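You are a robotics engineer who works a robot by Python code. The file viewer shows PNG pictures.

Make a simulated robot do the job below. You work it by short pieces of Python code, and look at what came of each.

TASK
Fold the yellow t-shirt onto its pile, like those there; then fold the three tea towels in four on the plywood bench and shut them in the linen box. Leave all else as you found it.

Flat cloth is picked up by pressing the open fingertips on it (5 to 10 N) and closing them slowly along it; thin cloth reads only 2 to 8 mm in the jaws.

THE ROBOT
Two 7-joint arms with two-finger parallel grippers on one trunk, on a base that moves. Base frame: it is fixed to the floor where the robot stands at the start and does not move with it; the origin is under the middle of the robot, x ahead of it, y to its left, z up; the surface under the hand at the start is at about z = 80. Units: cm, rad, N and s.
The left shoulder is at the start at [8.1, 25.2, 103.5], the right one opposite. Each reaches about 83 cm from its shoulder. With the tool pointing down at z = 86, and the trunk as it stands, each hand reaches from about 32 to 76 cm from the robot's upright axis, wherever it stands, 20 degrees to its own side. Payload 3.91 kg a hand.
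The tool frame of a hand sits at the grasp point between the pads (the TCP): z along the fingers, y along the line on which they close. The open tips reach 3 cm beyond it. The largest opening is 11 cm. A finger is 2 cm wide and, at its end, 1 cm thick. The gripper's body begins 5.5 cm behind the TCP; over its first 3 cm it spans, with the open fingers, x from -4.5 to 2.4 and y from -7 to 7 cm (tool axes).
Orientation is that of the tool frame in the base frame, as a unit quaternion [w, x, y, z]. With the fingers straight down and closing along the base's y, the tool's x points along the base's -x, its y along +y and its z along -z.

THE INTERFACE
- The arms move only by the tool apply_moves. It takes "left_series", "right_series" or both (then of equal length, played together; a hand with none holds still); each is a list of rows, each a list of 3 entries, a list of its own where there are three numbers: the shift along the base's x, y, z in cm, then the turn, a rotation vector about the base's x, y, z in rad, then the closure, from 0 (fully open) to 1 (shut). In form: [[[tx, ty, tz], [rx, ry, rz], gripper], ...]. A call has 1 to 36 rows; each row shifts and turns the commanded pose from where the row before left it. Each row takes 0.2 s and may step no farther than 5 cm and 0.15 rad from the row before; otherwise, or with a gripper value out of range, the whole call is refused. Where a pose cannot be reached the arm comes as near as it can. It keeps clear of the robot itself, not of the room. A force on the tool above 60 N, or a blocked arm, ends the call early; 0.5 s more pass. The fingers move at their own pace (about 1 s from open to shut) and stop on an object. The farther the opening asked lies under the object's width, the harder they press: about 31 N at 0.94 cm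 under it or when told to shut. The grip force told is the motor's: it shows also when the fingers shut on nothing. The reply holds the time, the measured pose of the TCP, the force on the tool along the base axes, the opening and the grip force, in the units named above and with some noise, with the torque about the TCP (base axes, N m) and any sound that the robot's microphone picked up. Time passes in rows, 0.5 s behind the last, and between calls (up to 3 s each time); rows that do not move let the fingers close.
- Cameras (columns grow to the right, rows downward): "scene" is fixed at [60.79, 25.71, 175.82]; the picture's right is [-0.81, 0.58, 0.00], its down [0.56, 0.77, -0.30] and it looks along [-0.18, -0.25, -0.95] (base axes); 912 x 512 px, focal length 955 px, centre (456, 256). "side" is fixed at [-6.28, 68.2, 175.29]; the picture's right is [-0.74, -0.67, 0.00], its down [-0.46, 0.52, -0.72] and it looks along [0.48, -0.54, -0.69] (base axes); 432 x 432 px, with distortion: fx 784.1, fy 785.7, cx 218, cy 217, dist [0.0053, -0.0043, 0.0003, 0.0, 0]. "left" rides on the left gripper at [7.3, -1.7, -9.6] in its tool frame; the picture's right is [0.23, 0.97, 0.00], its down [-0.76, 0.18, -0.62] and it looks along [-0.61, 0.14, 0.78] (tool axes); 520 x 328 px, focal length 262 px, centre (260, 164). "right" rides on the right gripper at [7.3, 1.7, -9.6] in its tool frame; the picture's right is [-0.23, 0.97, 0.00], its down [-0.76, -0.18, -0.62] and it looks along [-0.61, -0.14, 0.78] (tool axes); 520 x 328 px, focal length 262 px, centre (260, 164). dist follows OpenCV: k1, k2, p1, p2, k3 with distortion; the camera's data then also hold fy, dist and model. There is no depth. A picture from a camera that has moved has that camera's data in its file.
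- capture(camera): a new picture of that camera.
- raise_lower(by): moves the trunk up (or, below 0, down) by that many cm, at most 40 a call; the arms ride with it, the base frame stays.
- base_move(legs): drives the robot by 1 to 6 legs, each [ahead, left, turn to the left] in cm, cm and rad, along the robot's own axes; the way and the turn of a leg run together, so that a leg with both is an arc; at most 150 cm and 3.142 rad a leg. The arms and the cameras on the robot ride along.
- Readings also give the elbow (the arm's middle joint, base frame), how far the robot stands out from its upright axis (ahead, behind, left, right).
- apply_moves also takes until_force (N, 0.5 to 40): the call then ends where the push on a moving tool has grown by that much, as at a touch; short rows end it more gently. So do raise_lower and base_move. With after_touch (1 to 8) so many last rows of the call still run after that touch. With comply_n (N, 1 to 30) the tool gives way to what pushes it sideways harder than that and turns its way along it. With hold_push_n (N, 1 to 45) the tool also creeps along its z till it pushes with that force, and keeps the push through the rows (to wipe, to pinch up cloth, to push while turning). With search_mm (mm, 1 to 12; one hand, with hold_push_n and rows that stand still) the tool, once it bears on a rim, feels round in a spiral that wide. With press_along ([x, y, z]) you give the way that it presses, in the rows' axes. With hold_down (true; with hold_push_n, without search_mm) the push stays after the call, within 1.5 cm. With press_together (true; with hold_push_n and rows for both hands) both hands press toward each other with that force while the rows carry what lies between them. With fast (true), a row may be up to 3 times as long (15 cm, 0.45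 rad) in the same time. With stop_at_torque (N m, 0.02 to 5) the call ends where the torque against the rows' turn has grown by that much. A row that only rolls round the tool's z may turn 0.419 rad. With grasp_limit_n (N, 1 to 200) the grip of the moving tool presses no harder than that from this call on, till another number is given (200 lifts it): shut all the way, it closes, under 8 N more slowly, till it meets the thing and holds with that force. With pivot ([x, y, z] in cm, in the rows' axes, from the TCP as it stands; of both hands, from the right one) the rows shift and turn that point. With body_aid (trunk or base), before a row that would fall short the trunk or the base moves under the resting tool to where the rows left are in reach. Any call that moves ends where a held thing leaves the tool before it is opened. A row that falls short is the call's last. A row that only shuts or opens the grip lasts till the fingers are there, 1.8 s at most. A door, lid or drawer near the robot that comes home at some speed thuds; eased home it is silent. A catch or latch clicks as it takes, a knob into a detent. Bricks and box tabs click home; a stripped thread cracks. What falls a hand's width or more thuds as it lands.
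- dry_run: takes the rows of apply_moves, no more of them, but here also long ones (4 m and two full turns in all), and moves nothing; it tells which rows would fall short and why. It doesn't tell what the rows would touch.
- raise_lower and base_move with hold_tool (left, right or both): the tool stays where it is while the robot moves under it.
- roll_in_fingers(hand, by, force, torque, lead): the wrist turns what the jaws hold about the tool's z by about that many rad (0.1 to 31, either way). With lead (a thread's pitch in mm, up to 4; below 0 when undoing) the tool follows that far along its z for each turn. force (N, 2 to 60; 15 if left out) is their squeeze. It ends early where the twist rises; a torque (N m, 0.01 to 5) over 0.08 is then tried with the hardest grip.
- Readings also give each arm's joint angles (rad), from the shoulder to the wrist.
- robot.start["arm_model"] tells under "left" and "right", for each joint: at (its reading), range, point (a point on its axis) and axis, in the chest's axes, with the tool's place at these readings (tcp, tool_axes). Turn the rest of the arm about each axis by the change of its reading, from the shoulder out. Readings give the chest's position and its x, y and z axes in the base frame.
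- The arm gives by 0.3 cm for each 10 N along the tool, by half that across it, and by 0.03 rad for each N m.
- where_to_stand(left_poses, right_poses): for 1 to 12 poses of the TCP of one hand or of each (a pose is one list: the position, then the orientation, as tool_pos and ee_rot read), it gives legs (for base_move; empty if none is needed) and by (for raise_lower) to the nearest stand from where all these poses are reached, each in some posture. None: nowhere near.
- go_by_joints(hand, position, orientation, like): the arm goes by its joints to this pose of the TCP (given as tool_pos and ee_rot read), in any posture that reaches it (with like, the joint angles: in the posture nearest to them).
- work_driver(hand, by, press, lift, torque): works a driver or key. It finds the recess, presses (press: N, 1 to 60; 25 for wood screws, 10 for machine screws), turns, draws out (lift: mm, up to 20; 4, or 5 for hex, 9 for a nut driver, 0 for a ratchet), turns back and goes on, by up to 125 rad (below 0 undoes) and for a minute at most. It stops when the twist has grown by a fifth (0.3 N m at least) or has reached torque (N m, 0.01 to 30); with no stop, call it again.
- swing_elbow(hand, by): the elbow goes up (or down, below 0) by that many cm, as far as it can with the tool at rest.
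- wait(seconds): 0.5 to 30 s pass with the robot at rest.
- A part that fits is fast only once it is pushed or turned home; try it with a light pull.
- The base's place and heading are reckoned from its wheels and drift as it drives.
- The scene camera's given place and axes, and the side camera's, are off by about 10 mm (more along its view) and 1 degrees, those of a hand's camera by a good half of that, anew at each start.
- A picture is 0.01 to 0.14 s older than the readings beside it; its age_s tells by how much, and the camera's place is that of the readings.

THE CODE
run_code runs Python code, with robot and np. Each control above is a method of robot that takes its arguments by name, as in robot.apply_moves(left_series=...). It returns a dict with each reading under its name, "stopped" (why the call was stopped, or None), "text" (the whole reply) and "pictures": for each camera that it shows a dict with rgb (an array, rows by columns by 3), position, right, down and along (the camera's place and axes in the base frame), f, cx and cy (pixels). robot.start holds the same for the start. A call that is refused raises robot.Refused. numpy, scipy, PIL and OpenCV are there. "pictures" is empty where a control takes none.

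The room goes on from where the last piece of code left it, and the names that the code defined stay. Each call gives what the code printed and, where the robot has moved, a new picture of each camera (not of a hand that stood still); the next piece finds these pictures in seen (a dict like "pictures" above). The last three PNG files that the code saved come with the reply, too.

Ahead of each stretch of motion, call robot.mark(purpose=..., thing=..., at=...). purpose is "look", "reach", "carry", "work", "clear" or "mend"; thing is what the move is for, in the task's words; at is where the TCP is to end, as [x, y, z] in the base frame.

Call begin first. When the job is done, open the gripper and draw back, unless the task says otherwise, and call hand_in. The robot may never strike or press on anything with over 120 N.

Request:
begin()

```text
The code runs in /workdir/runs/start0.
time_s: 0.0
left_tool_pos: [46.76, 37.45, 101.48]
left_ee_rot: [-0.002, 0.001, 1.0, 0.003]
left_force: [0.0, 0.0, 0.0]
left_wrist_torque: [0.0, 0.0, 0.0]
left_opening: 11.0
left_grasp_force: 0.1
left_joint angles: [0.143, 2.192, 0.602, 1.826, 2.119, -1.503, 0.552]
left_elbow: [19.3, 51.31, 121.21]
right_tool_pos: [43.02, -3.46, 104.47]
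right_ee_rot: [0.002, 0.001, 1.0, 0.004]
right_force: [0.0, 0.0, 0.0]
right_wrist_torque: [0.0, 0.0, 0.0]
right_opening: 11.0
right_grasp_force: 0.0
right_joint angles: [2.615, 0.339, -1.494, 1.754, -1.107, 1.698, -1.676]
right_elbow: [37.11, -33.4, 118.01]
trunk travel left (down, up): [-29.7, 21.8]
robot x, y, heading: [0.07, 0.07, 0.0]
stands out: [52.0, 32.0, 59.0, 39.0]
chest position: [6.46, 0.01, 104.65]
chest axes: [[0.831, 0.0, -0.5562], [0.0, 1.0, 0.0], [0.5562, 0.0, 0.831]]
at 0 s; pictures: scene, right, left, side
```

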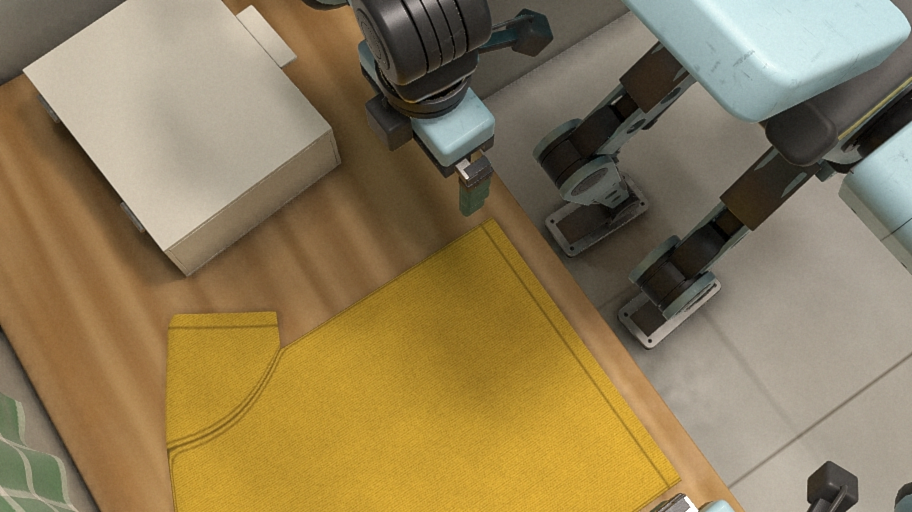

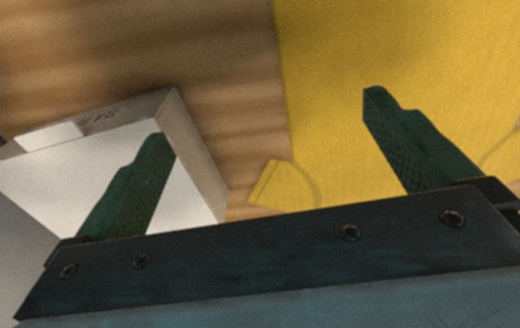

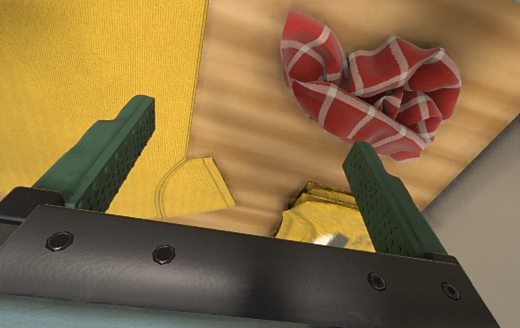

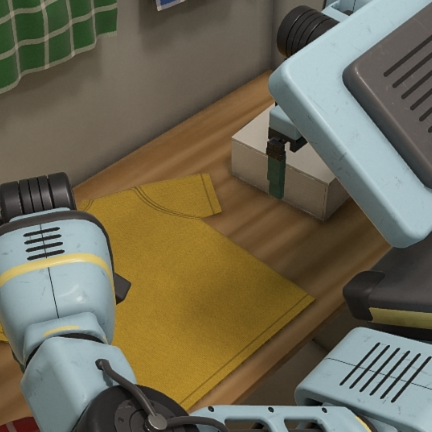

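```python
import numpy as np, cv2, json
from PIL import Image
S=robot.start
print(S.keys())
print(S['text'])
for k,p in S['pictures'].items():
    print(k,{a:(b if a!='rgb' else b.shape) for a,b in p.items()})
print(S['arm_model'])
print([m for m in dir(robot) if not m.startswith('_')])
```

```text
dict_keys(['stopped', 'text', 'time_s', 'left_tool_pos', 'left_ee_rot', 'left_force', 'left_wrist_torque', 'left_opening', 'left_grasp_force', 'left_joint angles', 'left_elbow', 'right_tool_pos', 'right_ee_rot', 'right_force', 'right_wrist_torque', 'right_opening', 'right_grasp_force', 'right_joint angles', 'right_elbow', 'trunk travel left (down, up)', 'robot x, y, heading', 'stands out', 'chest position', 'chest axes', 'pictures', 'arm_model'])
time_s: 0.0
left_tool_pos: [46.76, 37.45, 101.48]
left_ee_rot: [-0.002, 0.001, 1.0, 0.003]
left_force: [0.0, 0.0, 0.0]
left_wrist_torque: [0.0, 0.0, 0.0]
left_opening: 11.0
left_grasp_force: 0.1
left_joint angles: [0.143, 2.192, 0.602, 1.826, 2.119, -1.503, 0.552]
left_elbow: [19.3, 51.31, 121.21]
right_tool_pos: [43.02, -3.46, 104.47]
right_ee_rot: [0.002, 0.001, 1.0, 0.004]
right_force: [0.0, 0.0, 0.0]
right_wrist_torque: [0.0, 0.0, 0.0]
right_opening: 11.0
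right_grasp_force: 0.0
right_joint angles: [2.615, 0.339, -1.494, 1.754, -1.107, 1.698, -1.676]
right_elbow: [37.11, -33.4, 118.01]
trunk travel left (down, up): [-29.7, 21.8]
robot x, y, heading: [0.07, 0.07, 0.0]
stands out: [52.0, 32.0, 59.0, 39.0]
chest position: [6.46, 0.01, 104.65]
chest axes: [[0.831, 0.0, -0.5562], [0.0, 1.0, 0.0], [0.5562, 0.0, 0.831]]
scene {'position': array([ 60.79,  25.71, 175.82]), 'right': array([-0.8115,  0.5844,  0.    ]), 'down': array([ 0.5569,  0.7733, -0.3031]), 'along': array([-0.1771, -0.2459, -0.953 ]), 'f': 955.4, 'cx': 456.0, 'cy': 256.0, 'age_s': 0.071, 'rgb': (512, 912, 3)}
right {'position': array([ 35.69,  -1.78, 113.99]), 'right': array([0.229 , 0.9734, 0.0094]), 'down': array([ 0.7589, -0.1846,  0.6245]), 'along': array([ 0.6096, -0.1358, -0.781 ]), 'f': 262.3, 'cx': 260.0, 'cy': 164.0, 'age_s': 0.04, 'rgb': (328, 520, 3)}
left {'position': array([ 39.51,  35.74, 111.11]), 'right': array([-0.2254,  0.9743,  0.0074]), 'down': array([0.7641, 0.172 , 0.6218]), 'along': array([ 0.6044,  0.1458, -0.7832]), 'f': 262.3, 'cx': 260.0, 'cy': 164.0, 'age_s': 0.03, 'rgb': (328, 520, 3)}
side {'position': array([ -6.28,  68.2 , 175.29]), 'right': array([-0.7428, -0.6695,  0.    ]), 'down': array([-0.4645,  0.5152, -0.7203]), 'along': array([ 0.4823, -0.535 , -0.6937]), 'f': 784.1, 'cx': 218.0, 'cy': 217.0, 'fy': 785.7, 'dist': array([ 0.0053, -0.0043,  0.0003,  0.    ,  0.    ]), 'model': 'radial', 'age_s': 0.083, 'rgb': (432, 432, 3)}
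{'left': {'at': [0.14382, 2.19144, 0.60144, 1.82492, 2.11935, -1.5029, 0.55117], 'range': [[-1.15192, 2.96706], [-0.40143, 2.56563], [-2.56563, 2.56563], [0.03491, 2.51327], [-2.86234, 2.86234], [-2.00713, 2.00713], [-3.00197, 3.00197]], 'point': [[2.0, 18.2, 0.0], [2.0, 25.2, 0.0], [1.17, 33.32, 5.75], [1.48, 51.29, 20.87], [9.14, 48.26, 27.01], [24.74, 37.34, 35.59], [27.79, 37.37, 31.01]], 'axis': [[0.0, -1.0, 0.0], [0.9897, 0.0, 0.1434], [0.0834, -0.8136, -0.5755], [0.6561, 0.4795, -0.5827], [-0.7469, 0.523, -0.4107], [-0.4342, -0.8513, -0.2944], [-0.5532, -0.006, 0.8331]], 'slides': [False, False, False, False, False, False, False], 'tcp': [35.25, 37.45, 19.77], 'tool_axes': [[-0.8331, 0.0011, -0.5532], [-0.0024, 1.0, 0.0056], [0.5532, 0.006, -0.8331]]}, 'right': {'at': [2.6152, 0.33842, -1.49365, 1.75493, -1.10636, 1.69786, -1.67499], 'range': [[-1.15192, 2.96706], [-0.40143, 2.56563], [-2.56563, 2.56563], [0.03491, 2.51327], [-2.86234, 2.86234], [-2.00713, 2.00713], [-3.00197, 3.00197]], 'point': [[2.0, -18.2, 0.0], [2.0, -25.2, 0.0], [6.73, -28.51, 8.14], [18.07, -33.43, 28.12], [19.63, -24.2, 32.37], [19.87, -3.62, 35.93], [22.95, -3.57, 31.37]], 'axis': [[0.0, -1.0, 0.0], [0.8646, 0.0, -0.5024], [0.4739, -0.3319, 0.8156], [-0.8749, -0.0726, 0.4788], [0.0113, 0.9854, 0.17], [-0.8248, 0.1053, -0.5555], [0.5593, 0.008, -0.8289]], 'slides': [False, False, False, False, False, False, False], 'tcp': [30.5, -3.47, 20.18], 'tool_axes': [[-0.8289, 0.0014, -0.5593], [-0.0033, 1.0, 0.0074], [0.5593, 0.008, -0.8289]]}}
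['Refused', 'start']
at 0 s; pictures: none, as the robot has not moved
```

```python
import numpy as np, cv2
from PIL import Image
from scipy.spatial.transform import Rotation as Rot
def proj(p,P):
    P=np.asarray(P,float); d=P-np.asarray(p['position'])
    z=d@np.asarray(p['along']); x=d@np.asarray(p['right'])/z; y=d@np.asarray(p['down'])/z
    if 'dist' in p:
        k1,k2,p1,p2,k3=p['dist']; r2=x*x+y*y; rad=1+k1*r2+k2*r2*r2+k3*r2**3
        x,y=x*rad+2*p1*x*y+p2*(r2+2*x*x), y*rad+p1*(r2+2*y*y)+2*p2*x*y
    return np.stack([p['cx']+p['f']*x,p['cy']+p.get('fy',p['f'])*y],-1),z
def ray(p,u,v):
    d=np.asarray(p['along'])+np.asarray(p['right'])*(u-p['cx'])/p['f']+np.asarray(p['down'])*(v-p['cy'])/p.get('fy',p['f'])
    return d/np.linalg.norm(d)
def bp(p,u,v,z=80):
    d=ray(p,u,v); o=np.asarray(p['position']); return o+d*(z-o[2])/d[2]
def tri(obs):
    A=np.zeros((3,3));b=np.zeros(3)
    for p,u,v in obs:
        d=ray(p,u,v);M=np.eye(3)-np.outer(d,d);A+=M;b+=M@np.asarray(p['position'])
    X=np.linalg.solve(A,b)
    return X,[round(float(np.linalg.norm(np.cross(X-np.asarray(p['position']),ray(p,u,v)))),2) for p,u,v in obs]
def ortho(p,xr=(20,120),yr=(-60,110),z=80,s=6,grid=True,step=10):
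    # image: up = +x, left = +y
    xs=np.arange(xr[1],xr[0],-1/s); ys=np.arange(yr[1],yr[0],-1/s)
    X,Y=np.meshgrid(xs,ys,indexing='ij')
    uv,d=proj(p,np.stack([X,Y,np.full_like(X,z)],-1))
    uv[d<=0]=-10
    im=cv2.remap(np.ascontiguousarray(p['rgb']),uv[...,0].astype('f4'),uv[...,1].astype('f4'),cv2.INTER_LINEAR)
    if grid:
        ov=im.copy()
        for x in range(int(np.ceil(xr[0]/step))*step,int(xr[1])+1,step):
            r=int(round((xr[1]-x)*s)); cv2.line(ov,(0,r),(im.shape[1],r),(0,255,255),1)
        for y in range(int(np.ceil(yr[0]/step))*step,int(yr[1])+1,step):
            c=int(round((yr[1]-y)*s)); cv2.line(ov,(c,0),(c,im.shape[0]),(0,255,255),1)
        im=cv2.addWeighted(ov,0.3,im,0.7,0)
        for x in range(int(np.ceil(xr[0]/step))*step,int(xr[1])+1,step):
            r=int(round((xr[1]-x)*s)); cv2.putText(im,str(x),(2,r-2),0,0.4,(0,255,255),1)
        for y in range(int(np.ceil(yr[0]/step))*step,int(yr[1])+1,step):
            c=int(round((yr[1]-y)*s)); cv2.putText(im,str(y),(c+2,12),0,0.4,(0,255,255),1)
    return im
def save(im,n): Image.fromarray(im).save(n)
def up(im,k=2): return cv2.resize(im,None,fx=k,fy=k,interpolation=cv2.INTER_CUBIC)
P0=S['pictures']
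save(ortho(P0['scene'],xr=(10,120),yr=(-60,60),s=7),'a.png')
save(ortho(P0['left'],xr=(10,130),yr=(-20,130),s=7),'b.png')
save(ortho(P0['side'],xr=(10,130),yr=(-70,80),s=6),'c.png')
```

```text
at 0 s; pictures: a.png, b.png, c.png
```

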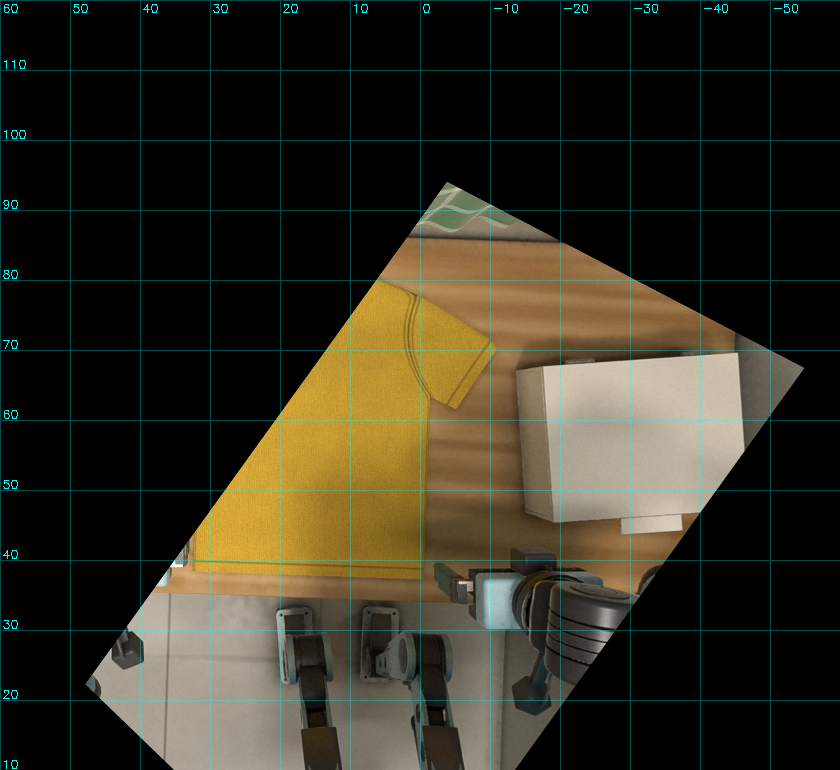

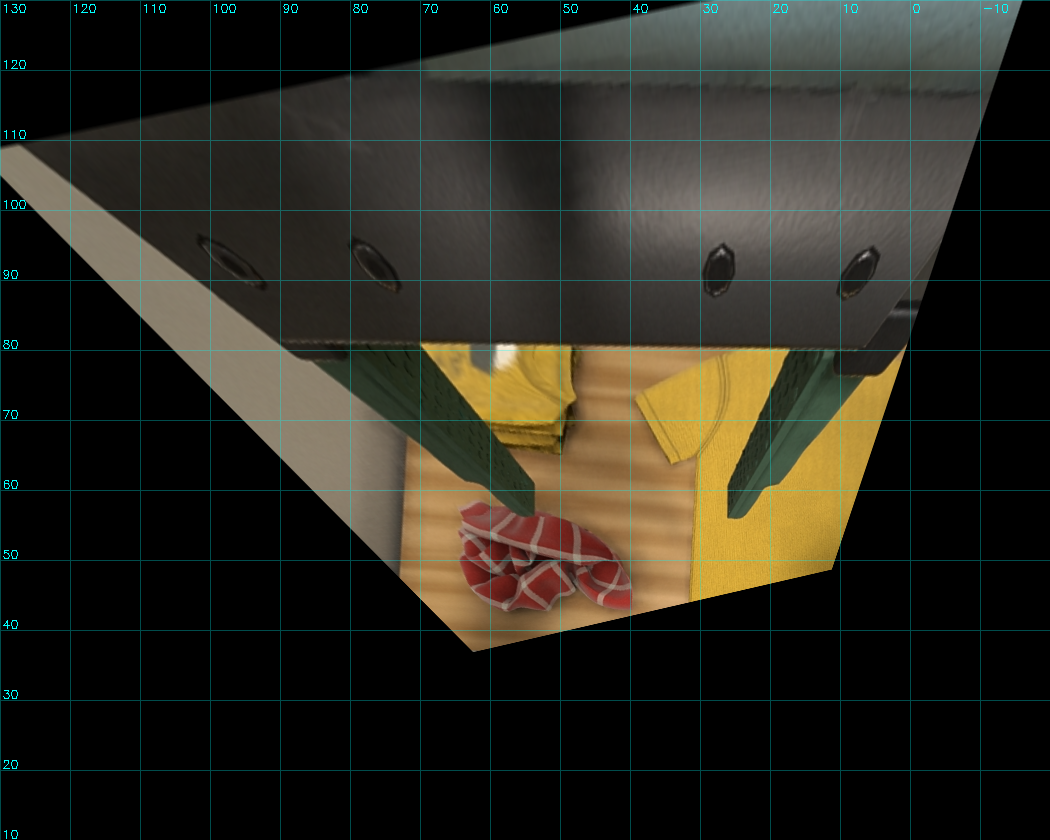

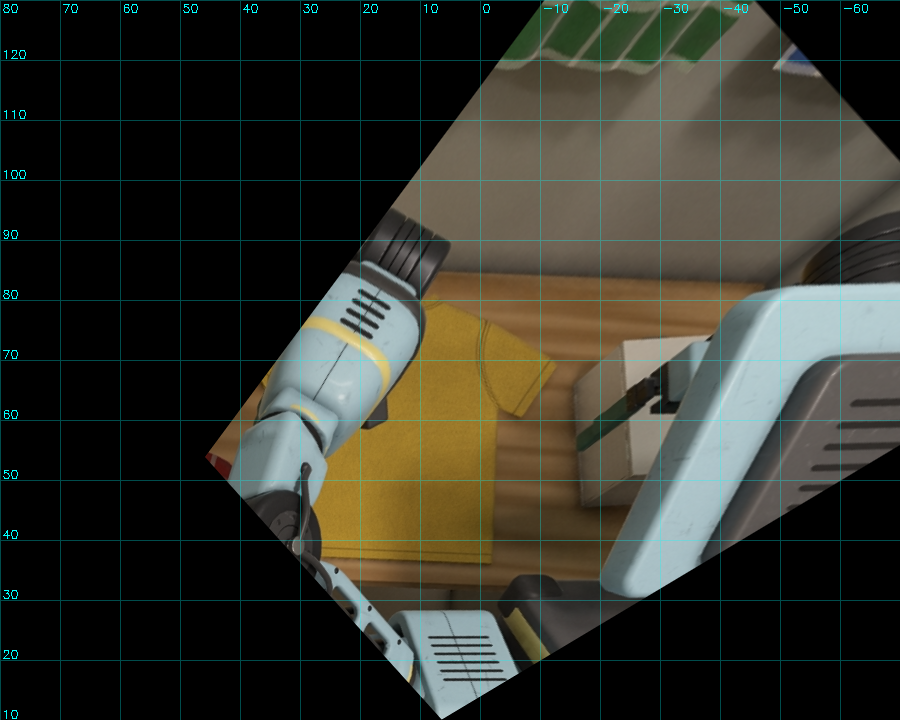

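```python
save(up(np.ascontiguousarray(P0['left']['rgb'][::-1,::-1]),3),'a.png')
save(up(np.ascontiguousarray(P0['right']['rgb'][::-1,::-1]),3),'b.png')
save(up(P0['side']['rgb'],3),'c.png')
```

```text
at 0 s; pictures: a.png, b.png, c.png
```

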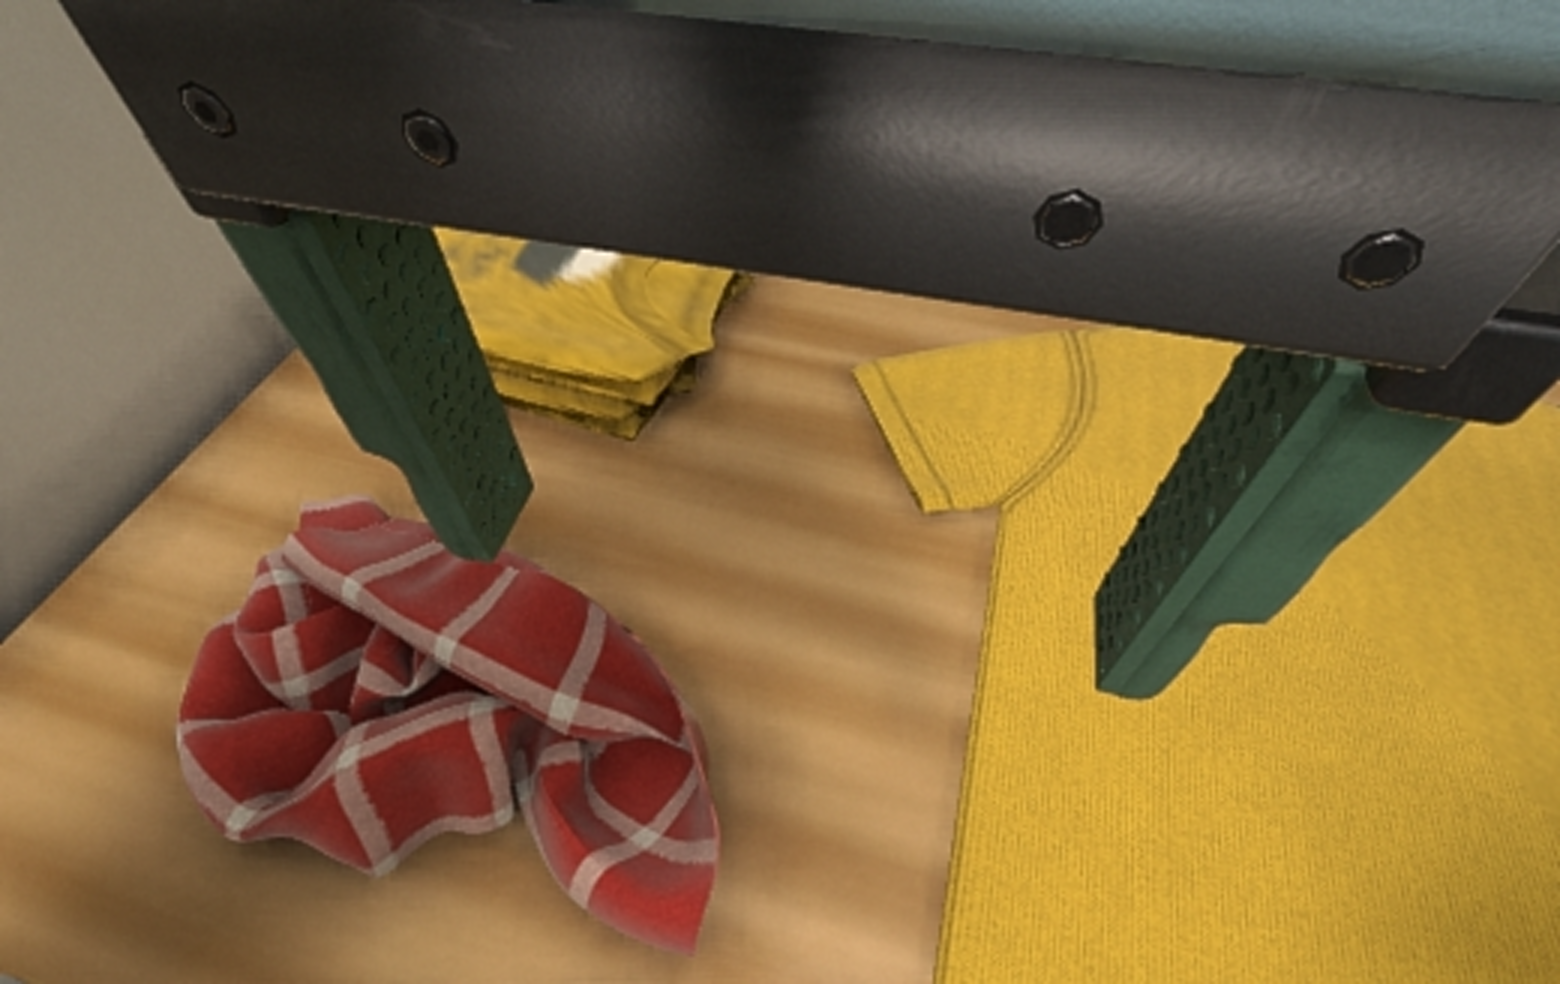

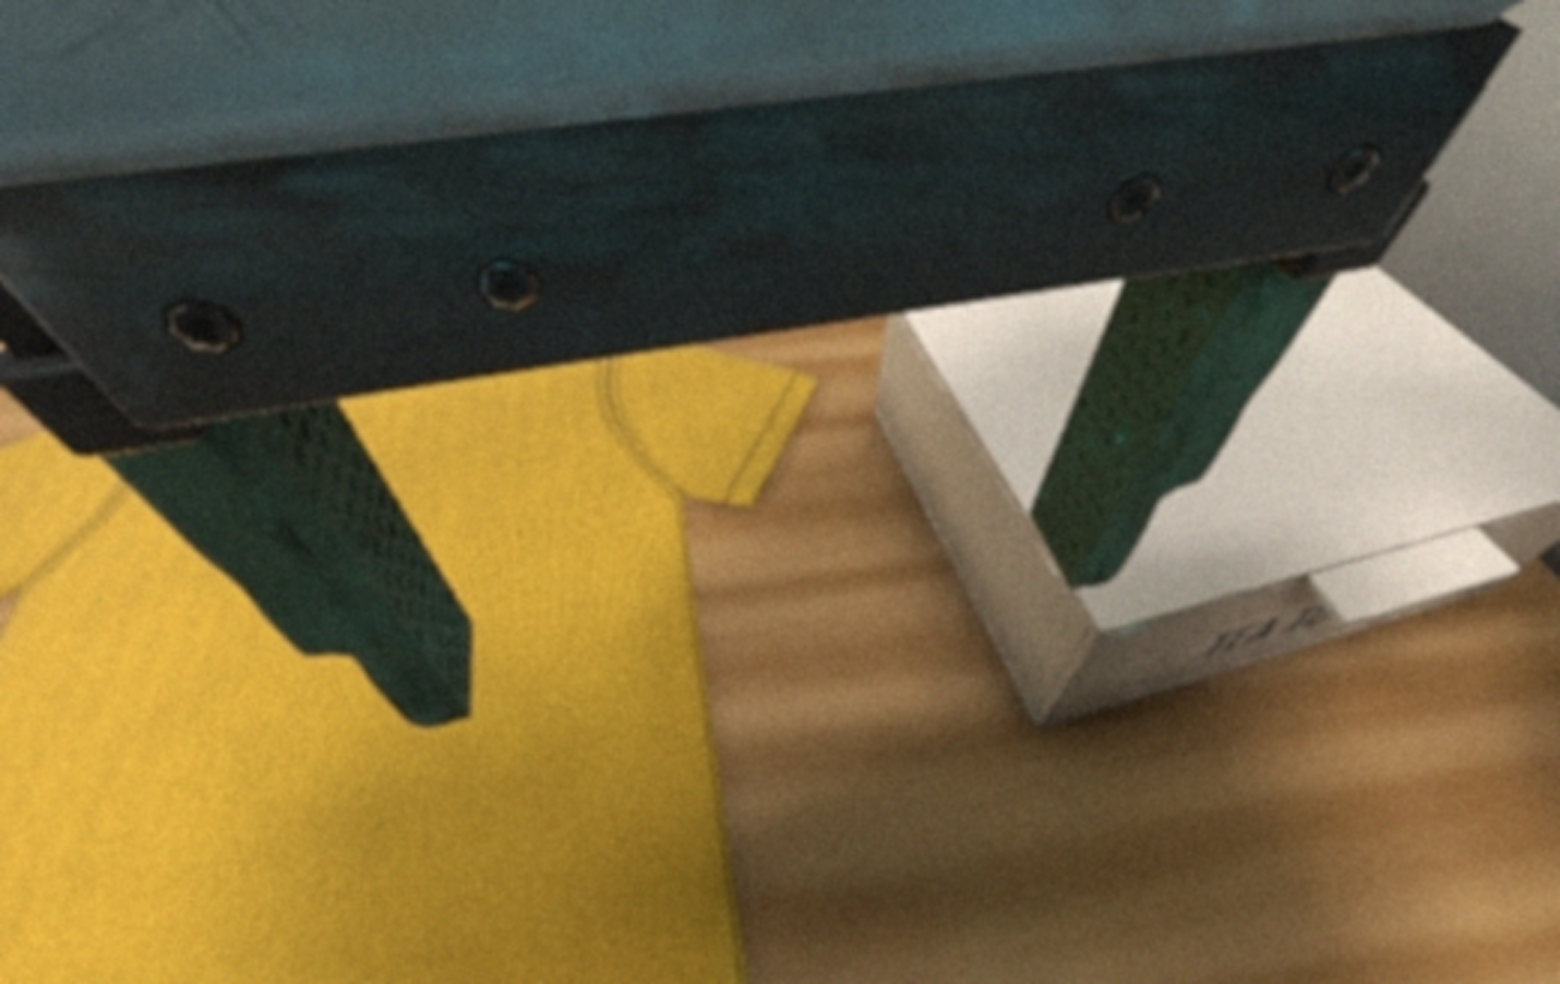

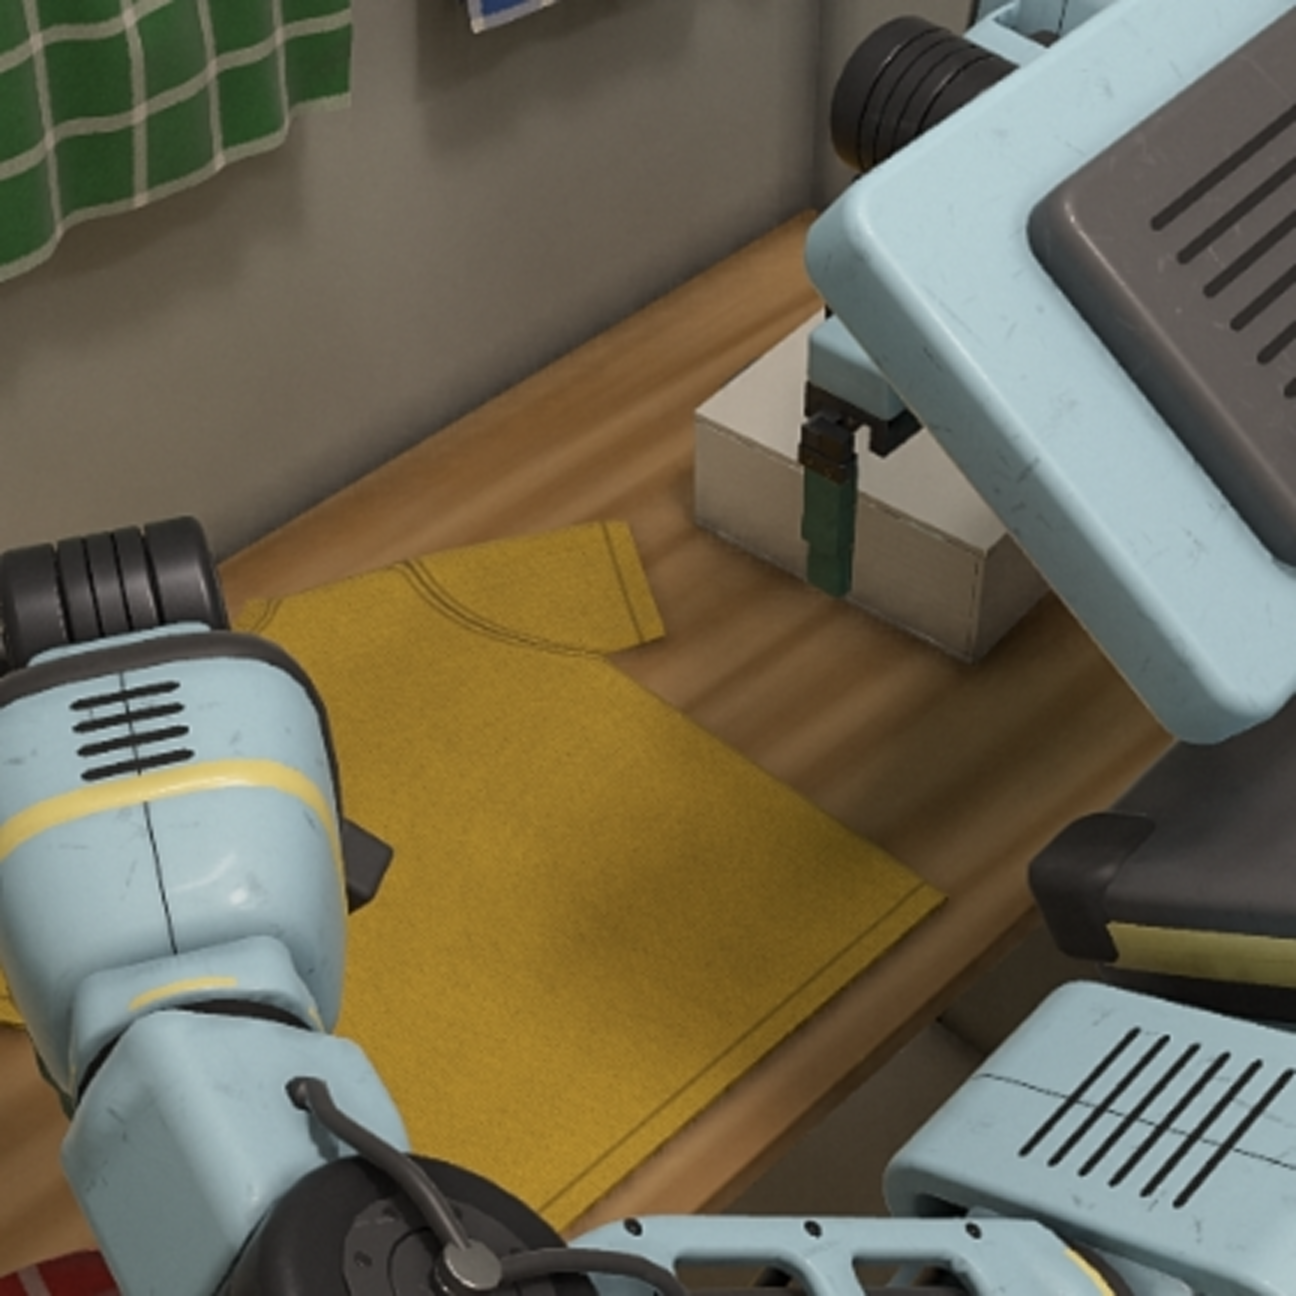

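```python
np.set_printoptions(precision=2,suppress=True,linewidth=150)
sc,sd,lc,rc=P0['scene'],P0['side'],P0['left'],P0['right']
print('feet',[bp(sc,u,v,2) for u,v in [(545,220),(572,256),(649,208),(618,315),(648,348),(720,285)]])
# shirt corners
print('hem R',tri([(sc,494,219),(sd,946/3,901/3)]))
print('sleeve R low',tri([(sc,276,312),(sd,664/3,636/3)]))
print('sleeve R up',tri([(sc,173,315),(sd,626/3,521/3)]))
print('armpit R',tri([(sc,281,348),(sd,606/3,657/3)]))
print('box front left top',tri([(sc,331,127),(sd,983/3,552/3)]))
print('box front left bot',tri([(sc,341,162),(sd,974/3,661/3)]))
print('box back left top',tri([(sc,163,251),(sd,696/3,412/3)]))
print('box back left bot',tri([(sc,188,276),(sd,695/3,523/3)]))
print('bench edge',[bp(sc,u,v) for u,v in [(500,178),(735,505),(2,330),(98,508),(2,85)]])
print('green',[bp(sd,350/3,103/3,z) for z in (100,105,110,115)],[bp(sc,20,402,z) for z in (100,105,110,115)])
print('blue',[bp(sd,475/3,30/3,z) for z in (100,105,110,115,120)])
DOWN=[0,0,1,0]
for pos in ([78,22,83],[75,58,88],[65,56,102],[70,35,83]):
    print(pos,robot.where_to_stand(left_poses=[pos+DOWN]))
```

```text
feet [array([ 10.27, -15.01,   2.  ]), array([10.52, -6.2 ,  2.  ]), array([-7.61, -5.19,  2.  ]), array([10.65,  7.99,  2.  ]), array([10.08, 16.15,  2.  ]), array([-8.66, 14.7 ,  2.  ])]
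hem R (array([36.54, -1.01, 79.35]), [0.96, 0.96])
sleeve R low (array([61.09, -6.  , 79.52]), [1.01, 1.01])
sleeve R up (array([ 69.91, -12.15,  79.36]), [1.12, 1.12])
armpit R (array([62.69, -2.61, 79.21]), [1.06, 1.06])
box front left top (array([ 46.22, -16.18,  88.12]), [0.9, 0.9])
box front left bot (array([ 46.15, -16.23,  79.59]), [1.13, 1.13])
box back left top (array([ 66.6, -14.9,  88. ]), [1.07, 1.07])
box back left bot (array([ 66.48, -14.82,  79.44]), [1.08, 1.08])
bench edge [array([33.96, -3.41, 80.  ]), array([35.82, 37.44, 80.  ]), array([ 85.48, -19.79,  80.  ]), array([86.2 ,  1.51, 80.  ]), array([ 72.39, -44.87,  80.  ])]
green [array([ 91.91, -13.1 , 100.  ]), array([ 85.39,  -7.7 , 105.  ]), array([ 78.87,  -2.3 , 110.  ]), array([ 72.35,   3.1 , 115.  ])] [array([ 81.91,  -4.22, 100.  ]), array([ 80.52,  -2.24, 105.  ]), array([ 79.12,  -0.27, 110.  ]), array([ 77.73,   1.7 , 115.  ])]
blue [array([ 92.51, -24.4 , 100.  ]), array([ 85.95, -18.25, 105.  ]), array([ 79.39, -12.1 , 110.  ]), array([ 72.83,  -5.95, 115.  ]), array([ 66.27,   0.2 , 120.  ])]
[78, 22, 83] {'stopped': None, 'text': 'legs: [[22.5, 0.0, 0.0]]\nby: 0.0', 'legs': [[22.5, 0.0, 0.0]], 'by': 0.0, 'pictures': {}}
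[75, 58, 88] {'stopped': None, 'text': 'legs: [[22.5, 7.5, 0.0]]\nby: 0.0', 'legs': [[22.5, 7.5, 0.0]], 'by': 0.0, 'pictures': {}}
[65, 56, 102] {'stopped': None, 'text': 'legs: [[15.0, 7.5, 0.0]]\nby: 0.0', 'legs': [[15.0, 7.5, 0.0]], 'by': 0.0, 'pictures': {}}
[70, 35, 83] {'stopped': None, 'text': 'legs: [[15.0, 0.0, 0.0]]\nby: 0.0', 'legs': [[15.0, 0.0, 0.0]], 'by': 0.0, 'pictures': {}}
at 0 s; pictures: scene, side
```

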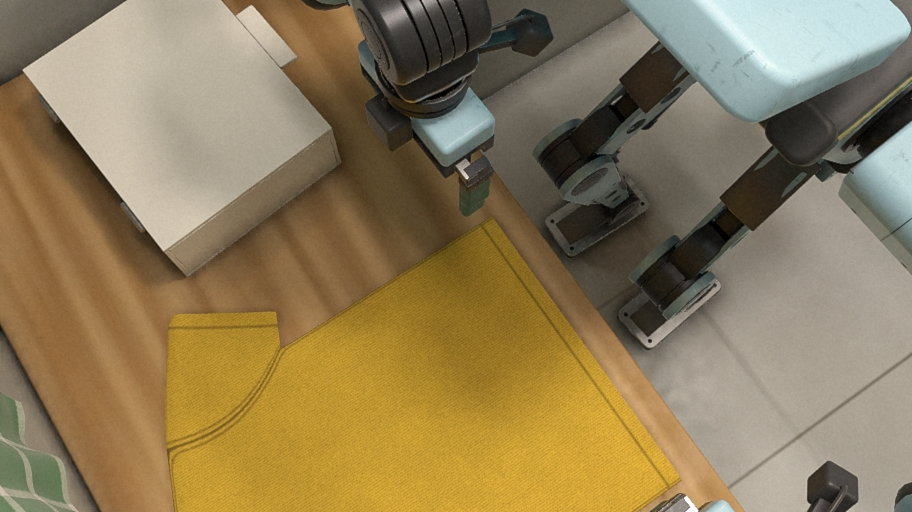

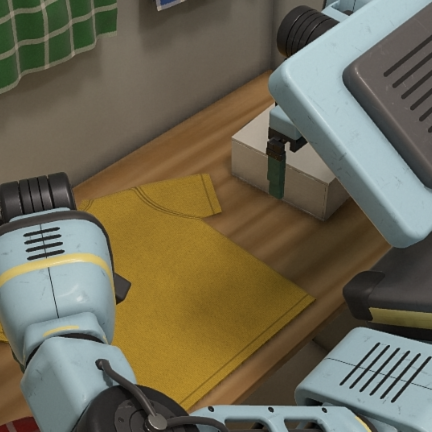

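```python
from scipy.optimize import least_squares
AM=S['arm_model']
R=S
def q2R(q): return Rot.from_quat([q[1],q[2],q[3],q[0]])
def R2q(r):
    x,y,z,w=r.as_quat(); return [float(w),float(x),float(y),float(z)]
def chest(Rd=None):
    Rd=Rd or R
    return np.array(Rd['chest position']),np.array(Rd['chest axes']).T
def fk(h,q,ch=None):
    m=AM[h]; cp,cR=ch or chest()
    Rm=np.eye(3);t=np.zeros(3);pts=[]
    for i in range(7):
        a=np.array(m['axis'][i]);a/=np.linalg.norm(a);p=np.array(m['point'][i])
        pts.append(Rm@p+t)
        r=Rot.from_rotvec(a*(q[i]-m['at'][i])).as_matrix()
        t=Rm@(p-r@p)+t;Rm=Rm@r
    tcp=Rm@np.array(m['tcp'])+t;T=Rm@np.array(m['tool_axes']).T
    return cp+cR@tcp,cR@T,[cp+cR@p for p in pts]
for h in('left','right'):
    p,T,pts=fk(h,S[h+'_joint angles']);print(p,S[h+'_tool_pos'],pts[1],pts[3],pts[5]);print(T)
print('right wall',[bp(sc,u,v,0) for u,v in [(490,100),(560,55),(628,12)]])
print('left wall',[bp(lc,519-u/3,327-v/3,80) for u,v in [(0,645),(150,495),(295,352)]])
def ori(yaw=0,tilt=0,side=0):
    # fingers down; yaw about z (deg); tilt: tips toward +x (deg); side: tips toward +y (deg)
    return Rot.from_euler('x',side,degrees=True)*Rot.from_euler('y',-tilt,degrees=True)*Rot.from_euler('z',yaw,degrees=True)*q2R([0,0,1,0])
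def cur(h): return np.array(R[h+'_tool_pos'],float),q2R(R[h+'_ee_rot'])
def dry1(h,pos,o):
    p,r=cur(h)
    rows=[[list(map(float,np.array(pos)-p)),list(map(float,(o*r.inv()).as_rotvec())),0]]
    return robot.dry_run(**{h+'_series':rows})['text']
for pos,o in [([65,56,102],ori()),([60,50,102],ori()),([55,50,102],ori()),([70,30,83],ori()),([75,30,83],ori(0,25)),([78,25,83],ori(0,30)),([39,25,83],ori()),([30,25,83],ori()),([25,25,83],ori()),([25,5,83],ori())]:
    print(pos,dry1('left',pos,o))
```

```text
[ 46.73  37.43 101.45] [46.76, 37.45, 101.48] [  8.12  25.21 103.54] [ 19.32  51.29 121.18] [ 46.81  37.3  120.44]
[[-1.    0.   -0.  ]
 [ 0.    1.    0.01]
 [ 0.    0.01 -1.  ]]
[ 43.08  -3.49 104.46] [43.02, -3.46, 104.47] [  8.12 -25.19 103.54] [ 37.12 -33.44 117.96] [ 43.    -3.64 123.46]
[[-1.    0.    0.  ]
 [ 0.    1.    0.01]
 [-0.    0.01 -1.  ]]
right wall [array([  3.01, -42.67,  -0.  ]), array([-14.86, -42.5 ,   0.  ]), array([-32.67, -42.2 ,   0.  ])]
left wall [array([47.48, 72.89, 80.  ]), array([56.18, 72.37, 80.  ]), array([67.32, 71.59, 80.  ])]
[65, 56, 102] left hand would fall short: row 1 (row 1: joint 2 at its end (1 is at the shoulder); short by 3.0 cm and 0.0 rad; no clear posture reaches the last pose from here; it does with the base 10.0 cm ahead and 0.0 to the left; it does with the tool turned by [0.367, -0.367, 0.0] rad about the base axes; with body_aid the robot looks for a place from which the rows are in reach)
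[60, 50, 102] every row is in reach
[55, 50, 102] every row is in reach
[70, 30, 83] left hand would fall short: row 1 (row 1: joint 2 at its end (1 is at the shoulder); short by 4.2 cm and 0.0 rad; another posture of the arm reaches the last pose; with body_aid the robot looks for a place from which the rows are in reach)
[75, 30, 83] left hand would fall short: row 1 (row 1: joint 2 at its end (1 is at the shoulder); short by 0.8 cm and 0.017 rad; another posture of the arm reaches the last pose; with body_aid the robot looks for a place from which the rows are in reach)
[78, 25, 83] left hand would fall short: row 1 (row 1: joint 2 at its end (1 is at the shoulder); short by 5.9 cm and 0.087 rad; another posture of the arm reaches the last pose; with body_aid the robot looks for a place from which the rows are in reach)
[39, 25, 83] every row is in reach
[30, 25, 83] left hand would fall short: row 1 (row 1: joint 4 at its end (1 is at the shoulder); short by 5.9 cm and 0.0 rad; the last pose is in reach with the trunk moved by 10.0 cm; with body_aid the robot looks for a place from which the rows are in reach)
[25, 25, 83] left hand would fall short: row 1 (row 1: joint 4 at its end (1 is at the shoulder); short by 11.2 cm and 0.0 rad; the last pose is in reach with the trunk moved by 15.0 cm; with body_aid the robot looks for a place from which the rows are in reach)
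[25, 5, 83] left hand would fall short: row 1 (row 1: joint 2, 4 at its end (1 is at the shoulder); short by 9.6 cm and 0.0 rad; another posture of the arm reaches the last pose; with body_aid the robot looks for a place from which the rows are in reach)
at 0 s; pictures: scene, side
```

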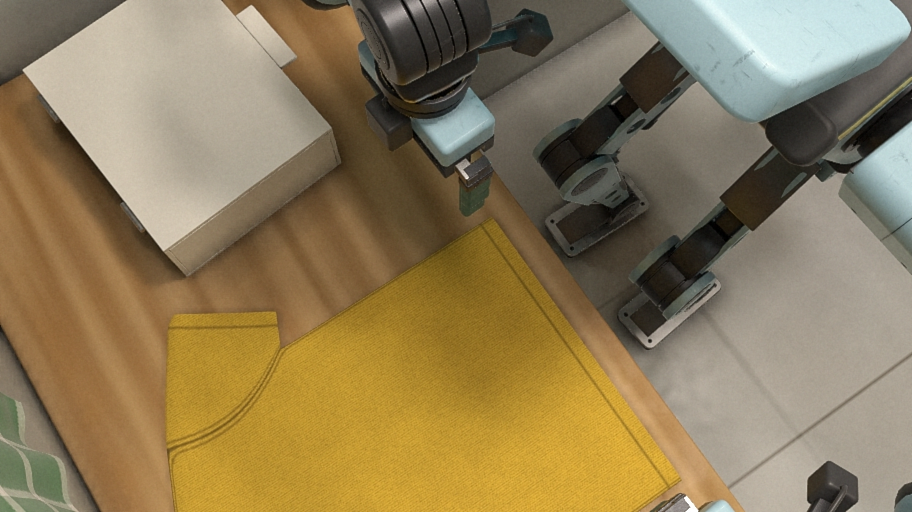

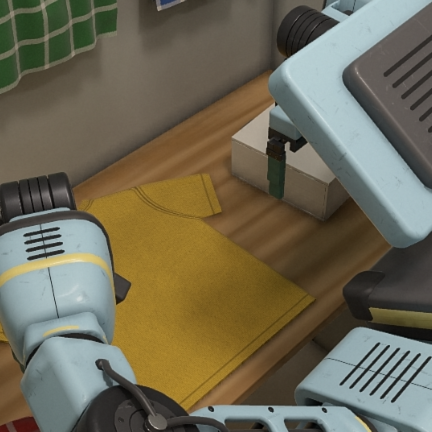

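```python
LIM={h:np.array(AM[h]['range']) for h in AM}
def ik(h,pos,o,q0,ch=None,w=0.02,elb=None):
    Rt=o.as_matrix();lo,hi=LIM[h].T
    q0=np.clip(np.array(q0,float),lo+0.021,hi-0.021)
    def f(q):
        p,T,pts=fk(h,q,ch)
        r=[p-pos,20*Rot.from_matrix(T@Rt.T).as_rotvec(),w*(q-q0)]
        if elb is not None: r.append([0.05*(pts[3][2]-elb)])
        return np.concatenate(r)
    s=least_squares(f,q0,bounds=(lo+0.02,hi-0.02),max_nfev=60)
    p,T,pts=fk(h,s.x,ch)
    return s.x,float(np.linalg.norm(p-pos)),float(np.linalg.norm(Rot.from_matrix(T@Rt.T).as_rotvec())),pts
ch0=chest(S)
def chb(dx,dy): return ch0[0]+np.array([dx,dy,0]),ch0[1]
qL=np.array(S['left_joint angles']);qR=np.array(S['right_joint angles'])
for pos,o in [([48,40,104],ori(0,5)),([55,25,83],ori()),([65,10,83],ori(0,15)),([28,-14,83],ori()),([45,0,83],ori())]:
  for seed in ([2.4,0.6,-1.6,1.7,-1.1,1.6,-1.7],[2.4,0.6,-1.6,1.7,2.0,-1.6,1.4]):
    for e in (105,115):
        q,ep,er,pts=ik('left',np.array(pos,float),o,seed,elb=e)
        print(pos,q,round(ep,2),round(er,3),pts[3])
```

```text
[48, 40, 104] [ 2.39  1.16 -1.26  1.76 -1.42  1.99 -2.49] 0.01 0.001 [ 23.54  54.51 108.02]
[48, 40, 104] [ 2.95  1.14 -1.98  1.76 -1.25  1.75 -2.55] 0.0 0.0 [ 20.47  54.36 114.22]
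[48, 40, 104] [ 2.39  1.16 -1.26  1.76  1.72 -1.99  0.65] 0.01 0.001 [ 23.53  54.52 108.02]
[48, 40, 104] [ 2.95  1.14 -1.98  1.76  1.89 -1.75  0.59] 0.0 0.0 [ 20.46  54.37 114.21]
[55, 25, 83] [ 2.24  0.8  -1.72  1.69 -1.53  1.47 -2.25] 0.0 0.0 [ 33.49  46.91 105.  ]
[55, 25, 83] [ 2.65  0.64 -2.34  1.69 -1.19  1.1  -2.33] 0.0 0.0 [ 33.8   43.26 114.99]
[55, 25, 83] [ 2.24  0.8  -1.72  1.69  1.61 -1.47  0.89] 0.0 0.0 [ 33.48  46.92 105.  ]
[55, 25, 83] [ 2.65  0.64 -2.34  1.69  1.95 -1.1   0.81] 0.0 0.0 [ 33.79  43.27 114.99]
[65, 10, 83] [ 2.22  0.34 -1.74  1.32 -1.7   1.3  -2.12] 0.0 0.0 [ 40.45  33.51 105.  ]
[65, 10, 83] [ 2.58  0.16 -2.37  1.32 -1.15  0.88 -2.19] 0.0 0.0 [ 39.36  28.34 114.98]
[65, 10, 83] [ 2.22  0.34 -1.74  1.32  1.44 -1.3   1.02] 0.0 0.0 [ 40.45  33.53 105.  ]
[65, 10, 83] [ 2.58  0.16 -2.37  1.32  1.99 -0.88  0.95] 0.0 0.0 [ 39.36  28.36 114.98]
[28, -14, 83] [ 2.21 -0.24 -1.65  1.82 -1.54  1.47 -1.08] 0.0 0.0 [ 39.7   14.39 105.  ]
[28, -14, 83] [ 2.57 -0.3  -1.85  1.82 -1.26  1.1  -1.15] 0.0 0.0 [ 36.84  12.55 115.  ]
[28, -14, 83] [ 2.21 -0.24 -1.65  1.82  1.6  -1.47  2.06] 0.0 0.0 [ 39.7  14.4 105. ]
[28, -14, 83] [ 2.57 -0.3  -1.85  1.82  1.88 -1.1   1.99] 0.0 0.0 [ 36.85  12.56 115.  ]
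[45, 0, 83] [ 2.21  0.25 -1.68  1.79 -1.54  1.47 -1.6 ] 0.0 0.0 [ 41.09  30.45 105.  ]
[45, 0, 83] [ 2.55  0.15 -2.05  1.79 -1.24  1.1  -1.67] 0.0 0.0 [ 39.43  27.42 114.99]
[45, 0, 83] [ 2.21  0.25 -1.68  1.79  1.6  -1.47  1.54] 0.0 0.0 [ 41.08  30.47 105.  ]
[45, 0, 83] [ 2.55  0.15 -2.05  1.79  1.9  -1.1   1.47] 0.0 0.0 [ 39.43  27.44 114.99]
at 0 s; pictures: none, as the robot has not moved
```

```python
pos=np.array([60,51,103.]);o=ori(0,8)
q,ep,er,pts=ik('left',pos,o,[2.4,0.6,-1.6,1.7,2.0,-1.6,1.4],elb=112);print(q,ep,er,pts[3])
for s in np.linspace(0,1,11):
    p,T,pts=fk('left',qL+(q-qL)*s);print(round(s,1),p,T[:,2],pts[3],pts[5])
def fakecam(h,pos,o):
    T=o.as_matrix();sg=1 if h=='left' else -1
    return dict(position=pos+T@np.array([7.3,-1.7*sg,-9.6]),right=T@np.array([0.23*sg,0.97,0]),down=T@np.array([-0.76,0.18*sg,-0.62]),along=T@np.array([-0.61,0.14*sg,0.78]),f=262.3,cx=260,cy=164)
print(proj(fakecam('left',pos,o),[[64,47,84],[64,68,84],[84,47,84],[84,68,84]])[0])
qlook=q
```

```text
[ 2.58  0.95 -1.69  1.04  1.65 -1.75  0.09] 3.860500407457296e-05 2.0006800587837304e-06 [ 28.1   50.62 112.  ]
0.0 [ 46.73  37.43 101.45] [-0.    0.01 -1.  ] [ 19.32  51.29 121.18] [ 46.81  37.3  120.44]
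0.1 [ 45.61  45.94 103.26] [ 0.08 -0.03 -1.  ] [ 14.26  53.94 119.46] [ 44.07  46.44 122.19]
0.2 [ 43.69  52.81 102.81] [ 0.14 -0.08 -0.99] [ 10.59  56.04 116.18] [ 40.93  54.39 121.53]
0.3 [ 42.3   57.45 100.35] [ 0.19 -0.16 -0.97] [  8.76  57.52 112.02] [ 38.73  60.48 118.75]
0.4 [42.36 59.7  96.83] [ 0.21 -0.24 -0.95] [  8.95  58.34 107.78] [ 38.4   64.28 114.83]
0.5 [44.1  59.75 93.44] [ 0.2  -0.31 -0.93] [ 11.    58.49 104.26] [ 40.23  65.69 111.06]
0.6 [47.21 58.17 91.23] [ 0.18 -0.36 -0.92] [ 14.46  57.99 102.12] [ 43.81  64.92 108.65]
0.7 [51.01 55.74 90.87] [ 0.14 -0.35 -0.92] [ 18.65  56.87 101.82] [ 48.28  62.45 108.43]
0.8 [54.8  53.31 92.65] [ 0.12 -0.29 -0.95] [ 22.81  55.22 103.51] [ 52.6   58.87 110.68]
0.9 [57.99 51.58 96.68] [ 0.11 -0.17 -0.98] [ 26.18  53.11 107.04] [ 55.86  54.87 115.27]
1.0 [ 60.  51. 103.] [ 0.14  0.   -0.99] [ 28.1   50.62 112.  ] [ 57.35  51.   121.81]
[[219.86  51.32]
 [399.08  94.73]
 [204.96 173.41]
 [328.04 194.96]]
at 0 s; pictures: none, as the robot has not moved
```

```python
G={'left':0.0,'right':0.0}   # commanded closures
CMD={}
def upd(r):
    global R
    if 'left_tool_pos' in r: R=r
    return r
def show(r=None):
    r=r or R
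    print('t',r.get('time_s'),'stopped:',r.get('stopped'),'base',r.get('robot x, y, heading'),'out',r.get('stands out'),'chest',r.get('chest position'))
    for h in('left','right'):
        T=q2R(r[h+'_ee_rot']).as_matrix()
        print(' ',h,r[h+'_tool_pos'],'z',T[:,2],'y',T[:,1],'open',r[h+'_opening'],'gf',r[h+'_grasp_force'],'F',r[h+'_force'],'elb',r[h+'_elbow'],'q',np.array(r[h+'_joint angles']))
    ex=[l for l in r['text'].split('\n') if not l.startswith(('time_s','left_','right_','trunk travel','robot x','stands out','chest '))]
    if ex: print('  >>',' | '.join(ex))
from scipy.interpolate import CubicSpline, PchipInterpolator
from scipy.spatial.transform import Slerp
def path(h,wps,n=None,step=3.5,rstep=0.12,ease=True,start=None):
    """wps: list of (pos, ori or None, grip or None). smooth path through them; returns poses"""
    p,r=start[:2] if start else cur(h)
    g=start[2] if start else G[h]
    Ps=[np.array(p,float)];Rs=[r];Gs=[g]
    for w in wps:
        Ps.append(np.array(w[0],float) if w[0] is not None else Ps[-1]);Rs.append(w[1] if len(w)>1 and w[1] is not None else Rs[-1]);Gs.append(w[2] if len(w)>2 and w[2] is not None else Gs[-1])
    d=[max(np.linalg.norm(Ps[i+1]-Ps[i])/step,(Rs[i+1]*Rs[i].inv()).magnitude()/rstep,1e-3) for i in range(len(wps))]
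    t=np.concatenate([[0],np.cumsum(d)])
    need=max(1,int(np.ceil(t[-1]*(1.15 if ease else 1.0))))
    if n is None: n=need
    s=np.arange(1,n+1)/n
    if ease and n>3: s=s-0.45*np.sin(2*np.pi*s)/(2*np.pi)*0.5
    tt=np.clip(s*t[-1],0,t[-1])
    pp=PchipInterpolator(t,np.array(Ps))(tt);rr=Slerp(t,Rot.concatenate(Rs))(tt);gg=np.interp(tt,t,Gs)
    return [(pp[i],rr[i],float(gg[i])) for i in range(n)],need
def torows(h,poses,start=None):
    p,r=start[:2] if start else cur(h);rows=[]
    for P,Q,g in poses:
        rows.append([[round(float(v),3) for v in P-p],[round(float(v),5) for v in (Q*r.inv()).as_rotvec()],round(min(1,max(0,g)),4)]);p,r=P,Q
    return rows
def mk(L=None,Rr=None,n=None,**kw):
    d={k:v for k,v in(('left',L),('right',Rr)) if v is not None}
    if n is None: n=max(path(h,w,**kw)[1] for h,w in d.items())
    while True:
        out={h+'_series':torows(h,path(h,w,n=n,**kw)[0]) for h,w in d.items()}
        if all(np.linalg.norm(r[0])<4.95 and np.linalg.norm(r[1])<0.148 for v in out.values() for r in v): return out
        n+=1
def run(rows,**kw):
    r=upd(robot.apply_moves(**rows,**kw))
    for k,v in rows.items(): G[k.split('_')[0]]=v[-1][2]
    return r
def dry(rows): 
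    t=robot.dry_run(**rows)['text'];print(len(list(rows.values())[0]),'rows:',t);return t.startswith('every row')
def flip(p): return np.ascontiguousarray(p['rgb'][::-1,::-1])
rows=mk(L=[([59,51,102],ori(0,8),0)])
if dry(rows):
    robot.mark(purpose='look',thing='the pile of t-shirts',at=[59,51,102])
    show(run(rows))
    PL1=robot.capture(camera='left')['pictures']['left']
    save(up(flip(PL1),3),'a.png')
```

```text
7 rows: every row is in reach
t 1.9 stopped: None base [0.07, 0.07, 0.0] out [63.0, 32.0, 58.0, 39.0] chest [6.47, 0.01, 104.65]
  left [59.01, 50.99, 101.96] z [ 0.13 -0.   -0.99] y [0. 1. 0.] open 11.0 gf 0.1 F [-0.2, 0.0, -0.3] elb [25.71, 49.2, 118.71] q [-0.17  2.28  0.66  1.12  2.11 -1.46  0.02]
  right [43.02, -3.46, 104.47] z [ 0.    0.01 -1.  ] y [0.   1.   0.01] open 11.0 gf 0.1 F [0.1, 0.3, 0.3] elb [37.11, -33.4, 118.01] q [ 2.62  0.34 -1.49  1.76 -1.11  1.7  -1.68]
  >> left joints allow a turn about the tool's z of: [2.967, -3.142]
at 2 s; pictures: scene, left, side, a.png
```

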